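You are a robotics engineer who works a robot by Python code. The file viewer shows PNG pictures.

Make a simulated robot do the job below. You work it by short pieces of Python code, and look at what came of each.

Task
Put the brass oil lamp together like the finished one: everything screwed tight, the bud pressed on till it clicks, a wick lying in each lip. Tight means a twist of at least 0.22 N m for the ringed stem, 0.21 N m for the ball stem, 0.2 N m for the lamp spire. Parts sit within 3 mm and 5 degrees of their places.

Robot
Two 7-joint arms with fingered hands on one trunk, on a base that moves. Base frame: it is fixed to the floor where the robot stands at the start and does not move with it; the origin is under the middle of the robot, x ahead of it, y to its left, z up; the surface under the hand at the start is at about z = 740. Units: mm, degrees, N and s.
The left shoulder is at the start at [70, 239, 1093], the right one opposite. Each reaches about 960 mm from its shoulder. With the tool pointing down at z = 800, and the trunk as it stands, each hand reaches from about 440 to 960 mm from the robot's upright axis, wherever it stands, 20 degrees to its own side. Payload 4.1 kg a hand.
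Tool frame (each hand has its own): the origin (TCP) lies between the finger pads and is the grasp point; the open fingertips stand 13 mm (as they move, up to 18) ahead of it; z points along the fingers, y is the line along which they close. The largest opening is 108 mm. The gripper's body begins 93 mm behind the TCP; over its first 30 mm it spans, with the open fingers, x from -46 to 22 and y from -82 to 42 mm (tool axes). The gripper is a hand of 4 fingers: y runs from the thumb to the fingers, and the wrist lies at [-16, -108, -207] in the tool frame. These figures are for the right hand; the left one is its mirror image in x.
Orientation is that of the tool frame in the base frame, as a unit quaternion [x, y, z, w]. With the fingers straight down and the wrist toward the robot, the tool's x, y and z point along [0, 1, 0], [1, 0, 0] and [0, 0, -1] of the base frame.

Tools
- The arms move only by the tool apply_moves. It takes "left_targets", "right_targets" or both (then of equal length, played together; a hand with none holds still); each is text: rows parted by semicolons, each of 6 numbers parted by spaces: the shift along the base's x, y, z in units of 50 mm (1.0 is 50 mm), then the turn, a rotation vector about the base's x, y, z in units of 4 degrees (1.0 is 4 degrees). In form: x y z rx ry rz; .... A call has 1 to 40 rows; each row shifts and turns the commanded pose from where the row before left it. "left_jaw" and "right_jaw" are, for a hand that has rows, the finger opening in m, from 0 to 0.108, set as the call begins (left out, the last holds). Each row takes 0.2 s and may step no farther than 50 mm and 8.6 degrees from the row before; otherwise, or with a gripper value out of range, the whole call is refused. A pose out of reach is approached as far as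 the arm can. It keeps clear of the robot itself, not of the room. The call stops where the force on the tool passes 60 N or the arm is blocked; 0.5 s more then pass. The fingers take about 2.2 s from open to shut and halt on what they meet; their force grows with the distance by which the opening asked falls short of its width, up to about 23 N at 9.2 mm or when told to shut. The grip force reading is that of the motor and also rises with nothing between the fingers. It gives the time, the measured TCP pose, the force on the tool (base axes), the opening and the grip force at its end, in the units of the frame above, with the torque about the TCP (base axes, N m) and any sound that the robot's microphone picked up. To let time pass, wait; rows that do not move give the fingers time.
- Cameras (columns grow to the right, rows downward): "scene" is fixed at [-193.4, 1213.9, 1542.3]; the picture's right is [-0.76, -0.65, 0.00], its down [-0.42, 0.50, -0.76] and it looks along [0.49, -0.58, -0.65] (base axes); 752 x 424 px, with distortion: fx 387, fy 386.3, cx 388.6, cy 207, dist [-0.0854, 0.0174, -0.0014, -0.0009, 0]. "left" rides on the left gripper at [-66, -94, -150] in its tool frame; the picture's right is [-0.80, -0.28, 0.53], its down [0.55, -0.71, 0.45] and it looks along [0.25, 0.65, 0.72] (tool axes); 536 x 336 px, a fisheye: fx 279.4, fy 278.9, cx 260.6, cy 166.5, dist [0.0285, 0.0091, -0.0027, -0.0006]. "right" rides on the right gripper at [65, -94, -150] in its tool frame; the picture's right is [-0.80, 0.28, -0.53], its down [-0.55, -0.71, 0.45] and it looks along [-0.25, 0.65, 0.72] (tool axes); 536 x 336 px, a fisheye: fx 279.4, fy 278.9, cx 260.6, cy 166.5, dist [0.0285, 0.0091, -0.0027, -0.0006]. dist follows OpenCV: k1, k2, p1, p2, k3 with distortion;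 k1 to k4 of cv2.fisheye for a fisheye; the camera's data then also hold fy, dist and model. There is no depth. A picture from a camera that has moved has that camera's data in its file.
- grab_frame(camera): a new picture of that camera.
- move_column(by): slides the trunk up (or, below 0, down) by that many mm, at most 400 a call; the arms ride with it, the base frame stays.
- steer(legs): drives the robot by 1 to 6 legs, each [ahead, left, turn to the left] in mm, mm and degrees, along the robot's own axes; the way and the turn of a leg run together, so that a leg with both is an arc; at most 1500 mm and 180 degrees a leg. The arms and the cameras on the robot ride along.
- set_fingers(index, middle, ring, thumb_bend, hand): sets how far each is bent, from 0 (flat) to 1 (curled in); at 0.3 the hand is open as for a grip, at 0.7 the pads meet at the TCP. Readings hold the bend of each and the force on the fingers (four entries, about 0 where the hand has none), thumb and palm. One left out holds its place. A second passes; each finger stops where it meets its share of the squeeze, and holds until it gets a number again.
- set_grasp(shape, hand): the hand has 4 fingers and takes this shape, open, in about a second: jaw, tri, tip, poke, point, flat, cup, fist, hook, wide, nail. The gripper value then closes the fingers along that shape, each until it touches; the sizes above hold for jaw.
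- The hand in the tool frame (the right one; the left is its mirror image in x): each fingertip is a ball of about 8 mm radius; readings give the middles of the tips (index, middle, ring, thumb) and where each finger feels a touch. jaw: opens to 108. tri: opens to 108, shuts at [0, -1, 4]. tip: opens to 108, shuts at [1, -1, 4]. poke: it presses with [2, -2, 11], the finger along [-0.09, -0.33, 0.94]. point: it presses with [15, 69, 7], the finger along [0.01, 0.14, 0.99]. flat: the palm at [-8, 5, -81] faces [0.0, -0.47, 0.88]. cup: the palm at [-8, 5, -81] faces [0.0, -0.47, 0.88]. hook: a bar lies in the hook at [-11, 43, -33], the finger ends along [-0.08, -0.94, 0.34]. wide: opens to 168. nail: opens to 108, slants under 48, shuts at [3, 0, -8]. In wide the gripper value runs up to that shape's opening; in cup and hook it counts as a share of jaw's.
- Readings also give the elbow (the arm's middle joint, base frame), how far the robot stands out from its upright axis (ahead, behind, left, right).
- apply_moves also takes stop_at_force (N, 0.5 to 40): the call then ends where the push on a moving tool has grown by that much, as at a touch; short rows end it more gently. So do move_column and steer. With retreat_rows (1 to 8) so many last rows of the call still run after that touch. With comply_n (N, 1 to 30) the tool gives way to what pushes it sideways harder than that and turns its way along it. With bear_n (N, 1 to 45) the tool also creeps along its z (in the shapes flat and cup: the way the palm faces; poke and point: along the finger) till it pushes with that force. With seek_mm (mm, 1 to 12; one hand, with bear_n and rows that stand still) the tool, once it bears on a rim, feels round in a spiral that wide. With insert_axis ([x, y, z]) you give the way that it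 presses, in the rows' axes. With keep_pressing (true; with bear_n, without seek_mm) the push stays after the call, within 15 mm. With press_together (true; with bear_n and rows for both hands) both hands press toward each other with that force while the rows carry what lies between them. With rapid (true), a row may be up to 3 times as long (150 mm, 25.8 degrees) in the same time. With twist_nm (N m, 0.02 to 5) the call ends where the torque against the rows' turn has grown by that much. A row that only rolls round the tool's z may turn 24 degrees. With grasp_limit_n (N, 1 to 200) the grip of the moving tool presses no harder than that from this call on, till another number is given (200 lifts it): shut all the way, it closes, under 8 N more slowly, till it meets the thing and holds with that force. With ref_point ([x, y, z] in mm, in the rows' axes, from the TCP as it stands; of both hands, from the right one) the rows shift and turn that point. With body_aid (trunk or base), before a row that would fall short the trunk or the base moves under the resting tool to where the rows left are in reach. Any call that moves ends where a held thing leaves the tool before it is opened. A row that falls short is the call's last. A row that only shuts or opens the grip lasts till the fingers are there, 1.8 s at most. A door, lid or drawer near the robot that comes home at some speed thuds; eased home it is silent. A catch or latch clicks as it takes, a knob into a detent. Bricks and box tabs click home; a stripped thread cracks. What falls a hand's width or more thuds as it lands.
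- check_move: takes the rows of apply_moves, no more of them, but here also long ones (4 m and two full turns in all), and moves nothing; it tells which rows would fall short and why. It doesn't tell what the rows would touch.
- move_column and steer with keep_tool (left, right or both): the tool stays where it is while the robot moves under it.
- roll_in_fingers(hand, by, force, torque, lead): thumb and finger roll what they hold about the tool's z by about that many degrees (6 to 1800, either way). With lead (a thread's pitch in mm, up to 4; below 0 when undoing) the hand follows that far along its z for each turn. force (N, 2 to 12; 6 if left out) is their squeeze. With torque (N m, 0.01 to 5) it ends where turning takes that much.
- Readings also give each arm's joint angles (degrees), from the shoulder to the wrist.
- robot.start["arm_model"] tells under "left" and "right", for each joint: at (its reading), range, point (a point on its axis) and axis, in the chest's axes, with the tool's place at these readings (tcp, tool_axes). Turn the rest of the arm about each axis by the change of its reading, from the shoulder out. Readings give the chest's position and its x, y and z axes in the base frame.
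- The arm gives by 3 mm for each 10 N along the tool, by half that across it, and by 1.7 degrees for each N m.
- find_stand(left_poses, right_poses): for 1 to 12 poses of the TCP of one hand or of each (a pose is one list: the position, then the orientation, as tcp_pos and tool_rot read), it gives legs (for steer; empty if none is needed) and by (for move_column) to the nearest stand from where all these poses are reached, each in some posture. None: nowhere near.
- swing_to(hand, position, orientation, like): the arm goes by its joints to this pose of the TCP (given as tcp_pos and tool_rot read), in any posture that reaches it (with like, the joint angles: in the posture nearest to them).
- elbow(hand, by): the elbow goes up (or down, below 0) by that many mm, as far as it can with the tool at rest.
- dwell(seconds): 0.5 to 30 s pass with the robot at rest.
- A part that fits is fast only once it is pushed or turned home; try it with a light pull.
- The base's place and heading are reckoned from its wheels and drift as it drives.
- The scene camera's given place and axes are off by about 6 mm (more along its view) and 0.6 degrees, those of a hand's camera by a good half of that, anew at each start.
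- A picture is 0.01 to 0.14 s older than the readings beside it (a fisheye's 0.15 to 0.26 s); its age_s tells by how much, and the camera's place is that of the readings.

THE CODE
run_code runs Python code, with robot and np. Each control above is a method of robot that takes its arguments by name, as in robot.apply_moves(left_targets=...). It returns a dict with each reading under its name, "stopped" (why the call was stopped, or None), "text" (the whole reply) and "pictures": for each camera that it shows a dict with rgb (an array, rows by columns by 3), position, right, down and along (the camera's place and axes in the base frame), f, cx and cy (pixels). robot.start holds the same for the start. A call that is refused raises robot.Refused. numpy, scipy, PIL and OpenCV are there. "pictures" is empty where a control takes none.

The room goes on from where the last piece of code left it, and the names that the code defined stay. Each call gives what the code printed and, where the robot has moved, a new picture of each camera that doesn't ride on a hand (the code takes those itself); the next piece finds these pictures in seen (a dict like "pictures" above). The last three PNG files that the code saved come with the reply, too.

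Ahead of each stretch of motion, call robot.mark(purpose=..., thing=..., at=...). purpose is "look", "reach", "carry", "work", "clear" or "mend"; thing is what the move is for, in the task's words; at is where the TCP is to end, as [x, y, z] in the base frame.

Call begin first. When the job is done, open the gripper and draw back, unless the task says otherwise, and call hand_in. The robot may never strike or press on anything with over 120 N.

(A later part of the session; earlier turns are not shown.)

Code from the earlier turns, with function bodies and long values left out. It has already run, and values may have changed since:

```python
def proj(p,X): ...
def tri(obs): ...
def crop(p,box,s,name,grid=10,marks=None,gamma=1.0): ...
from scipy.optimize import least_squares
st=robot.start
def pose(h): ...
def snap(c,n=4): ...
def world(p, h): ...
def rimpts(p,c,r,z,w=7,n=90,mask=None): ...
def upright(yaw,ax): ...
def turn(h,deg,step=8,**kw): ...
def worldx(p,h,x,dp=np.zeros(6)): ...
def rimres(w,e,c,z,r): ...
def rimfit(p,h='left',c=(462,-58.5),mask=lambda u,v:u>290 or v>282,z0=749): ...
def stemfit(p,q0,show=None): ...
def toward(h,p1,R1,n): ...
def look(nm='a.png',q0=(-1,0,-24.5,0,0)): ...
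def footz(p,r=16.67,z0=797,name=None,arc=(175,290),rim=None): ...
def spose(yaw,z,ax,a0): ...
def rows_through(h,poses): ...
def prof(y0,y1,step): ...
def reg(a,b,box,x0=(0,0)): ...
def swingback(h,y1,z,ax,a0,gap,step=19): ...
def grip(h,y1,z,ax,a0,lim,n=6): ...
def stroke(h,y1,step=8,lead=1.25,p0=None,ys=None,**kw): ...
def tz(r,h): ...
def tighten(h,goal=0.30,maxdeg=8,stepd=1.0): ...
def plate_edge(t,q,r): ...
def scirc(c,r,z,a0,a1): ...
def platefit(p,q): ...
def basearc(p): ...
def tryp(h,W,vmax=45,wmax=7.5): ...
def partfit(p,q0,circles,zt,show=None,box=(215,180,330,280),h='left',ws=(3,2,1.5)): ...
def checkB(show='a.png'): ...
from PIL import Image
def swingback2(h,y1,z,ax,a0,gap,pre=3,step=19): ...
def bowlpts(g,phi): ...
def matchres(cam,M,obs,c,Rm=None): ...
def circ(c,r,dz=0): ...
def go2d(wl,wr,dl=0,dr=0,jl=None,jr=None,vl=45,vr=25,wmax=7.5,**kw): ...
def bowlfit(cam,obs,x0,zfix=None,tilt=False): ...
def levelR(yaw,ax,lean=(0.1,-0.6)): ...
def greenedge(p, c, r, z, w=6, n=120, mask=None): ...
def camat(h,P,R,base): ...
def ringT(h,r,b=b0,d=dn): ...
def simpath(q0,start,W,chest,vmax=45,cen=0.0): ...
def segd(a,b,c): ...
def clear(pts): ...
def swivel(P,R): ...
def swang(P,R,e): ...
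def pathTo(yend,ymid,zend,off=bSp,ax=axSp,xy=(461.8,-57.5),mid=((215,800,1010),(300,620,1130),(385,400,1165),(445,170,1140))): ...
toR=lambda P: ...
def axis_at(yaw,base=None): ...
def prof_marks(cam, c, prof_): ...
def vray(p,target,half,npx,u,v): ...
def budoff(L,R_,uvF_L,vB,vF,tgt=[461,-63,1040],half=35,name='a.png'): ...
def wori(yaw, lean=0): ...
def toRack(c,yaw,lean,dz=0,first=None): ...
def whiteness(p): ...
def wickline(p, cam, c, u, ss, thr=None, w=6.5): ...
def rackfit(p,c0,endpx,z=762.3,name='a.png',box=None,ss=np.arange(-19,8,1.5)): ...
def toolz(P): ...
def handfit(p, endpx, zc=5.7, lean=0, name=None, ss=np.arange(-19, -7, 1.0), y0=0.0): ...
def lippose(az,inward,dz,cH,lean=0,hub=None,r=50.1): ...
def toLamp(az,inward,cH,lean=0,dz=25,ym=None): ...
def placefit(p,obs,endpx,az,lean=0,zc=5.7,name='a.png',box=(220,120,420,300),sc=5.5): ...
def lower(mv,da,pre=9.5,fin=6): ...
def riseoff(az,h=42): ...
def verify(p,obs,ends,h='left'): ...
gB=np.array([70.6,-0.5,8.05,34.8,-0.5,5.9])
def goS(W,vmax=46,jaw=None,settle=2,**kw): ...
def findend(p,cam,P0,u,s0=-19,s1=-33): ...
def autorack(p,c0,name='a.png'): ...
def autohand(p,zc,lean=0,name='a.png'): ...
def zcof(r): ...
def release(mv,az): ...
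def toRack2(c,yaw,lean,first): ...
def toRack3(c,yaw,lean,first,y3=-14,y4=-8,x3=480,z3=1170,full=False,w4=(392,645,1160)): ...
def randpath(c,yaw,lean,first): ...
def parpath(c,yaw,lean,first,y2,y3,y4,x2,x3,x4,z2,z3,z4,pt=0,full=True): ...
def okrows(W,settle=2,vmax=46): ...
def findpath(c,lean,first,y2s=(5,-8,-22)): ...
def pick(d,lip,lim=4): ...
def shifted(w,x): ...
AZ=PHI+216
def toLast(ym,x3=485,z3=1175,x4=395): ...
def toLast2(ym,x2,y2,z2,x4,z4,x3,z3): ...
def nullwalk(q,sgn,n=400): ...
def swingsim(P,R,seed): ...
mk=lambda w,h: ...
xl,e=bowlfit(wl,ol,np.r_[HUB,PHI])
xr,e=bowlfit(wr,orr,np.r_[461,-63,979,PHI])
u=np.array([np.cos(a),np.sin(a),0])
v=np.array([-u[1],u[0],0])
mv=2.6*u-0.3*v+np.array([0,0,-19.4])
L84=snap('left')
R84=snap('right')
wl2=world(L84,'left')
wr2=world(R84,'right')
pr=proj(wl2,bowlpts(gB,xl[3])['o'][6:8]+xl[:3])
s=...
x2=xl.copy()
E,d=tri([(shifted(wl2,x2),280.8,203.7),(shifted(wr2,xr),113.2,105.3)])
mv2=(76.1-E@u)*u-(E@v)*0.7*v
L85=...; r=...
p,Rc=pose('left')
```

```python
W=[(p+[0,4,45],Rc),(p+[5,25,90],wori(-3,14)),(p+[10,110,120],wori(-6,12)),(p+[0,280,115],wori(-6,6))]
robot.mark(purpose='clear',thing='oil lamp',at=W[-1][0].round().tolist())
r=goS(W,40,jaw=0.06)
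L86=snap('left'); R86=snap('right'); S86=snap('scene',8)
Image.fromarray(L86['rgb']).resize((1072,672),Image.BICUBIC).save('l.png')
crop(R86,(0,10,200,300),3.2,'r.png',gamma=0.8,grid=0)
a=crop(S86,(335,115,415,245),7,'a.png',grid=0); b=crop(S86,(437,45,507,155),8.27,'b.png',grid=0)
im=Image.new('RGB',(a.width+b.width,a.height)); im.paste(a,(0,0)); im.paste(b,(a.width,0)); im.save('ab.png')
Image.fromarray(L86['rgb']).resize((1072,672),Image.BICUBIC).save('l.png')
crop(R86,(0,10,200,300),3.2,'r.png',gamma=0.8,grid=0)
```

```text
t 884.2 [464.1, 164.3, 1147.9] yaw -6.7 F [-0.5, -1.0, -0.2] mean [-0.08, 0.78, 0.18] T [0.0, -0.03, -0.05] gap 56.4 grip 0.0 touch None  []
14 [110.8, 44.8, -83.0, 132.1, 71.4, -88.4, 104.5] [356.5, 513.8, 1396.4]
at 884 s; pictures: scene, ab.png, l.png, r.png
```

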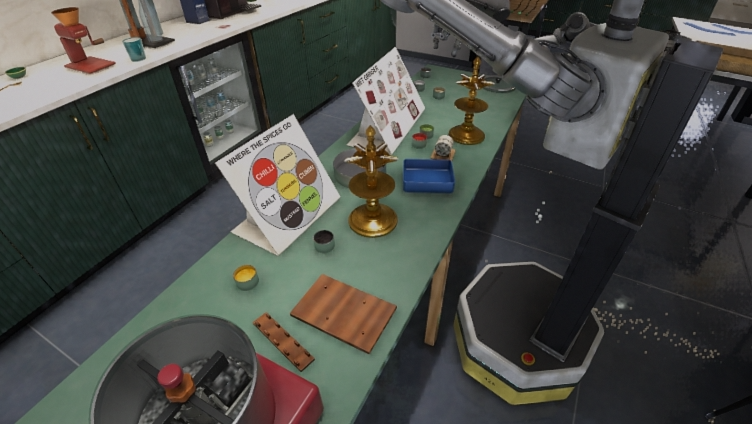

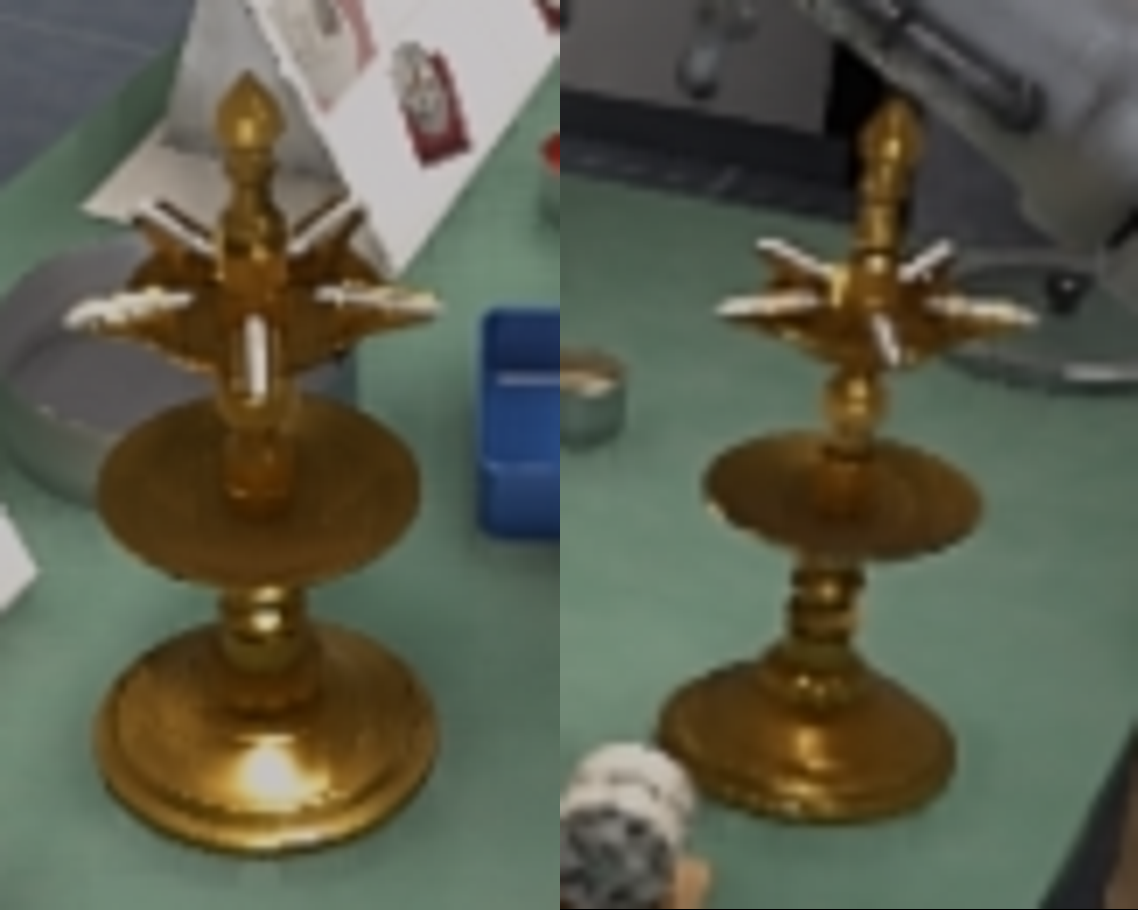

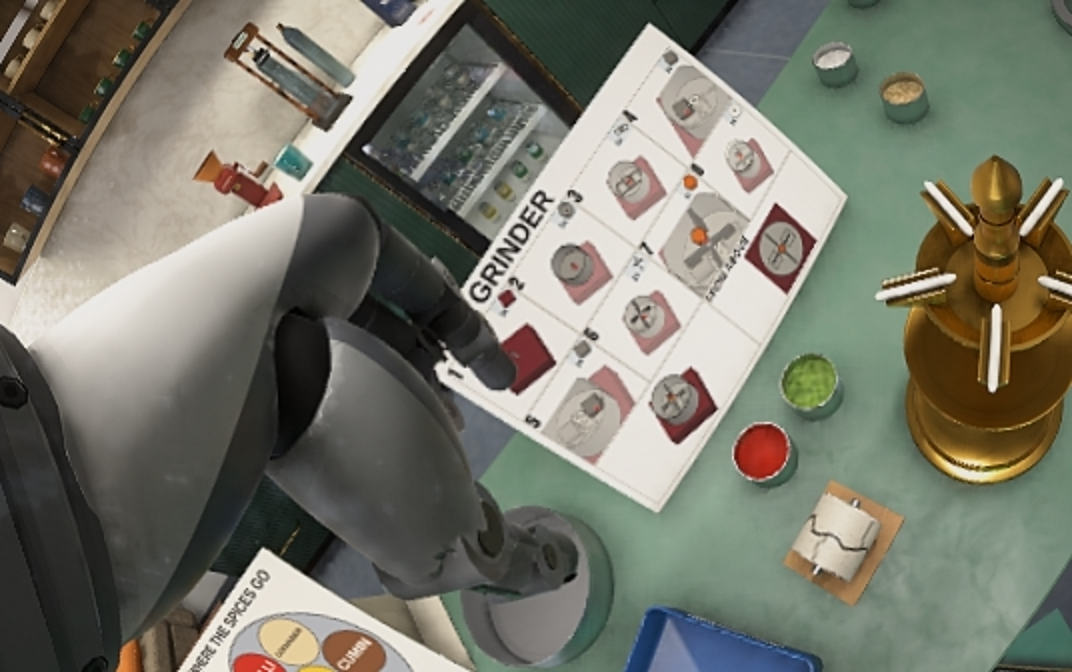

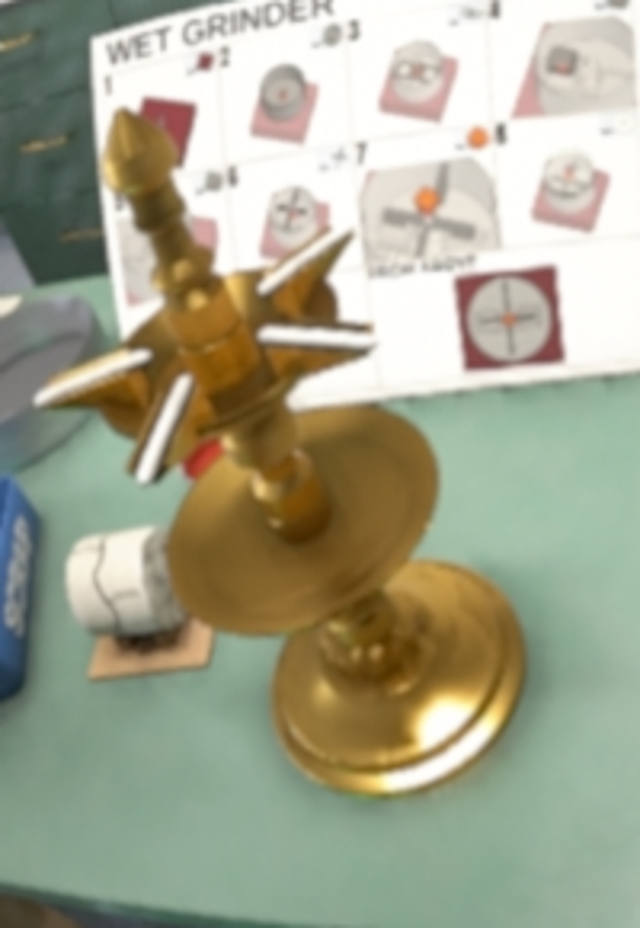

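```python
s0=robot.start['pictures']['scene']['rgb']; s1=S86['rgb']
im=Image.new('RGB',(1128,1272)); im.paste(Image.fromarray(s0).resize((1128,636),Image.BICUBIC),(0,0)); im.paste(Image.fromarray(s1).resize((1128,636),Image.BICUBIC),(0,636)); im.save('cmp.png')
d=np.abs(s0.astype(float)*s1.mean()/s0.mean()-s1).max(2); Image.fromarray(np.clip(d*4,0,255).astype(np.uint8)).resize((1128,636)).save('diff.png')
print(st['right_tcp_pos'],st['right_finger_gap'],st['right_contact_force'],st['left_tcp_pos'],st['left_finger_gap'])
```

```text
[365.5, -304.2, 988.3] 27.9 [0.7, 0.3, -0.2] [464.1, 164.3, 1147.9] 56.4
at 884 s; pictures: cmp.png, diff.png
```

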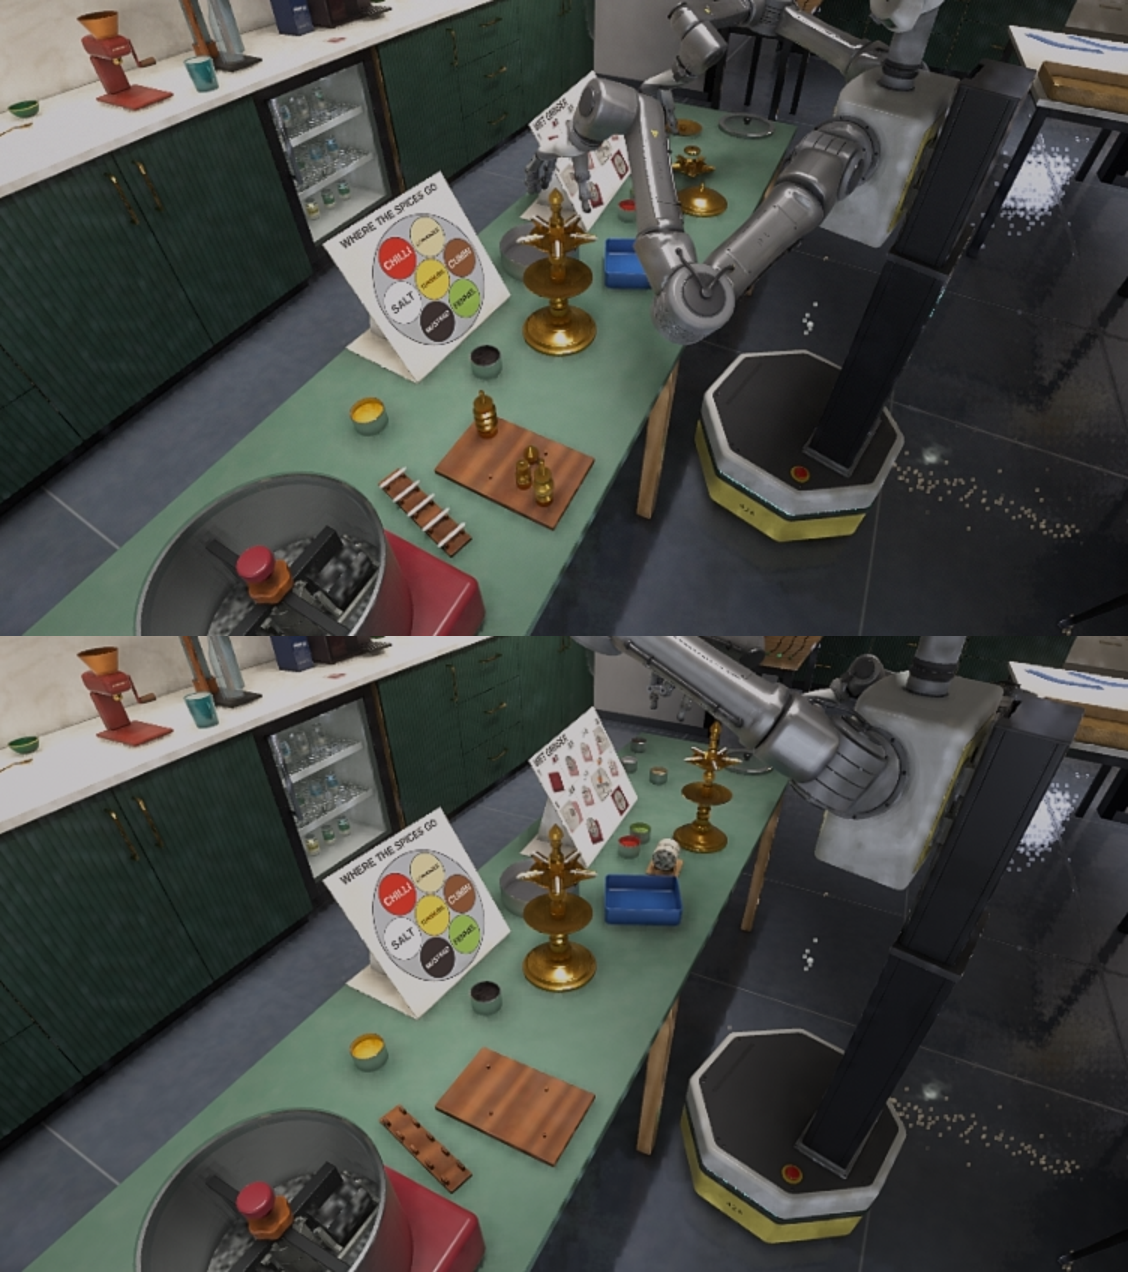

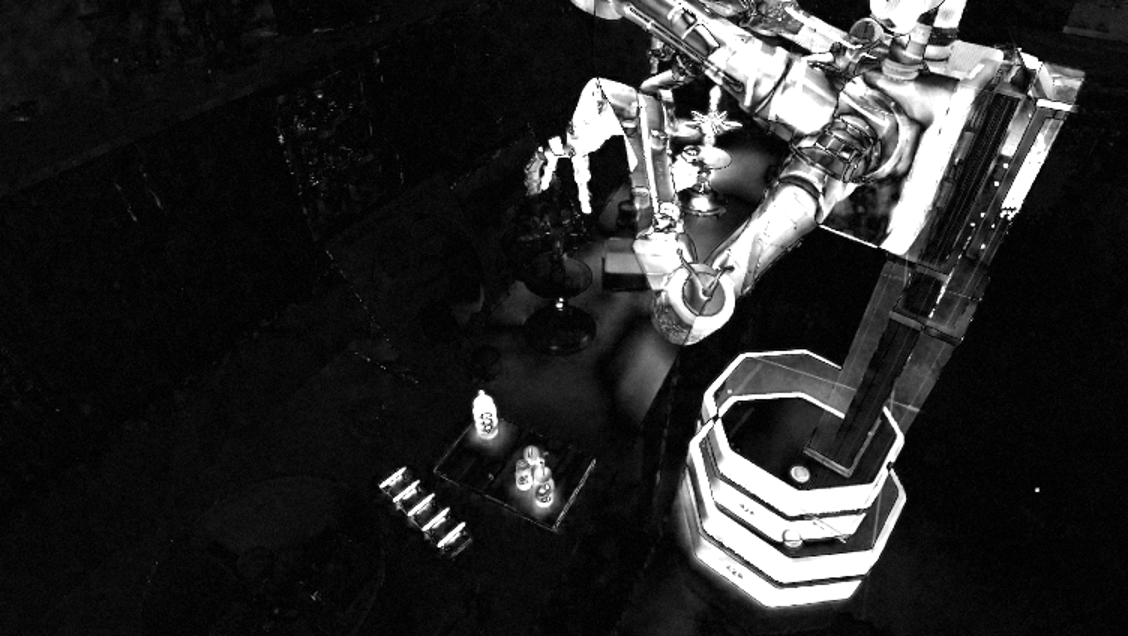

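Request:
hand_in()

```text
Handed in.
```

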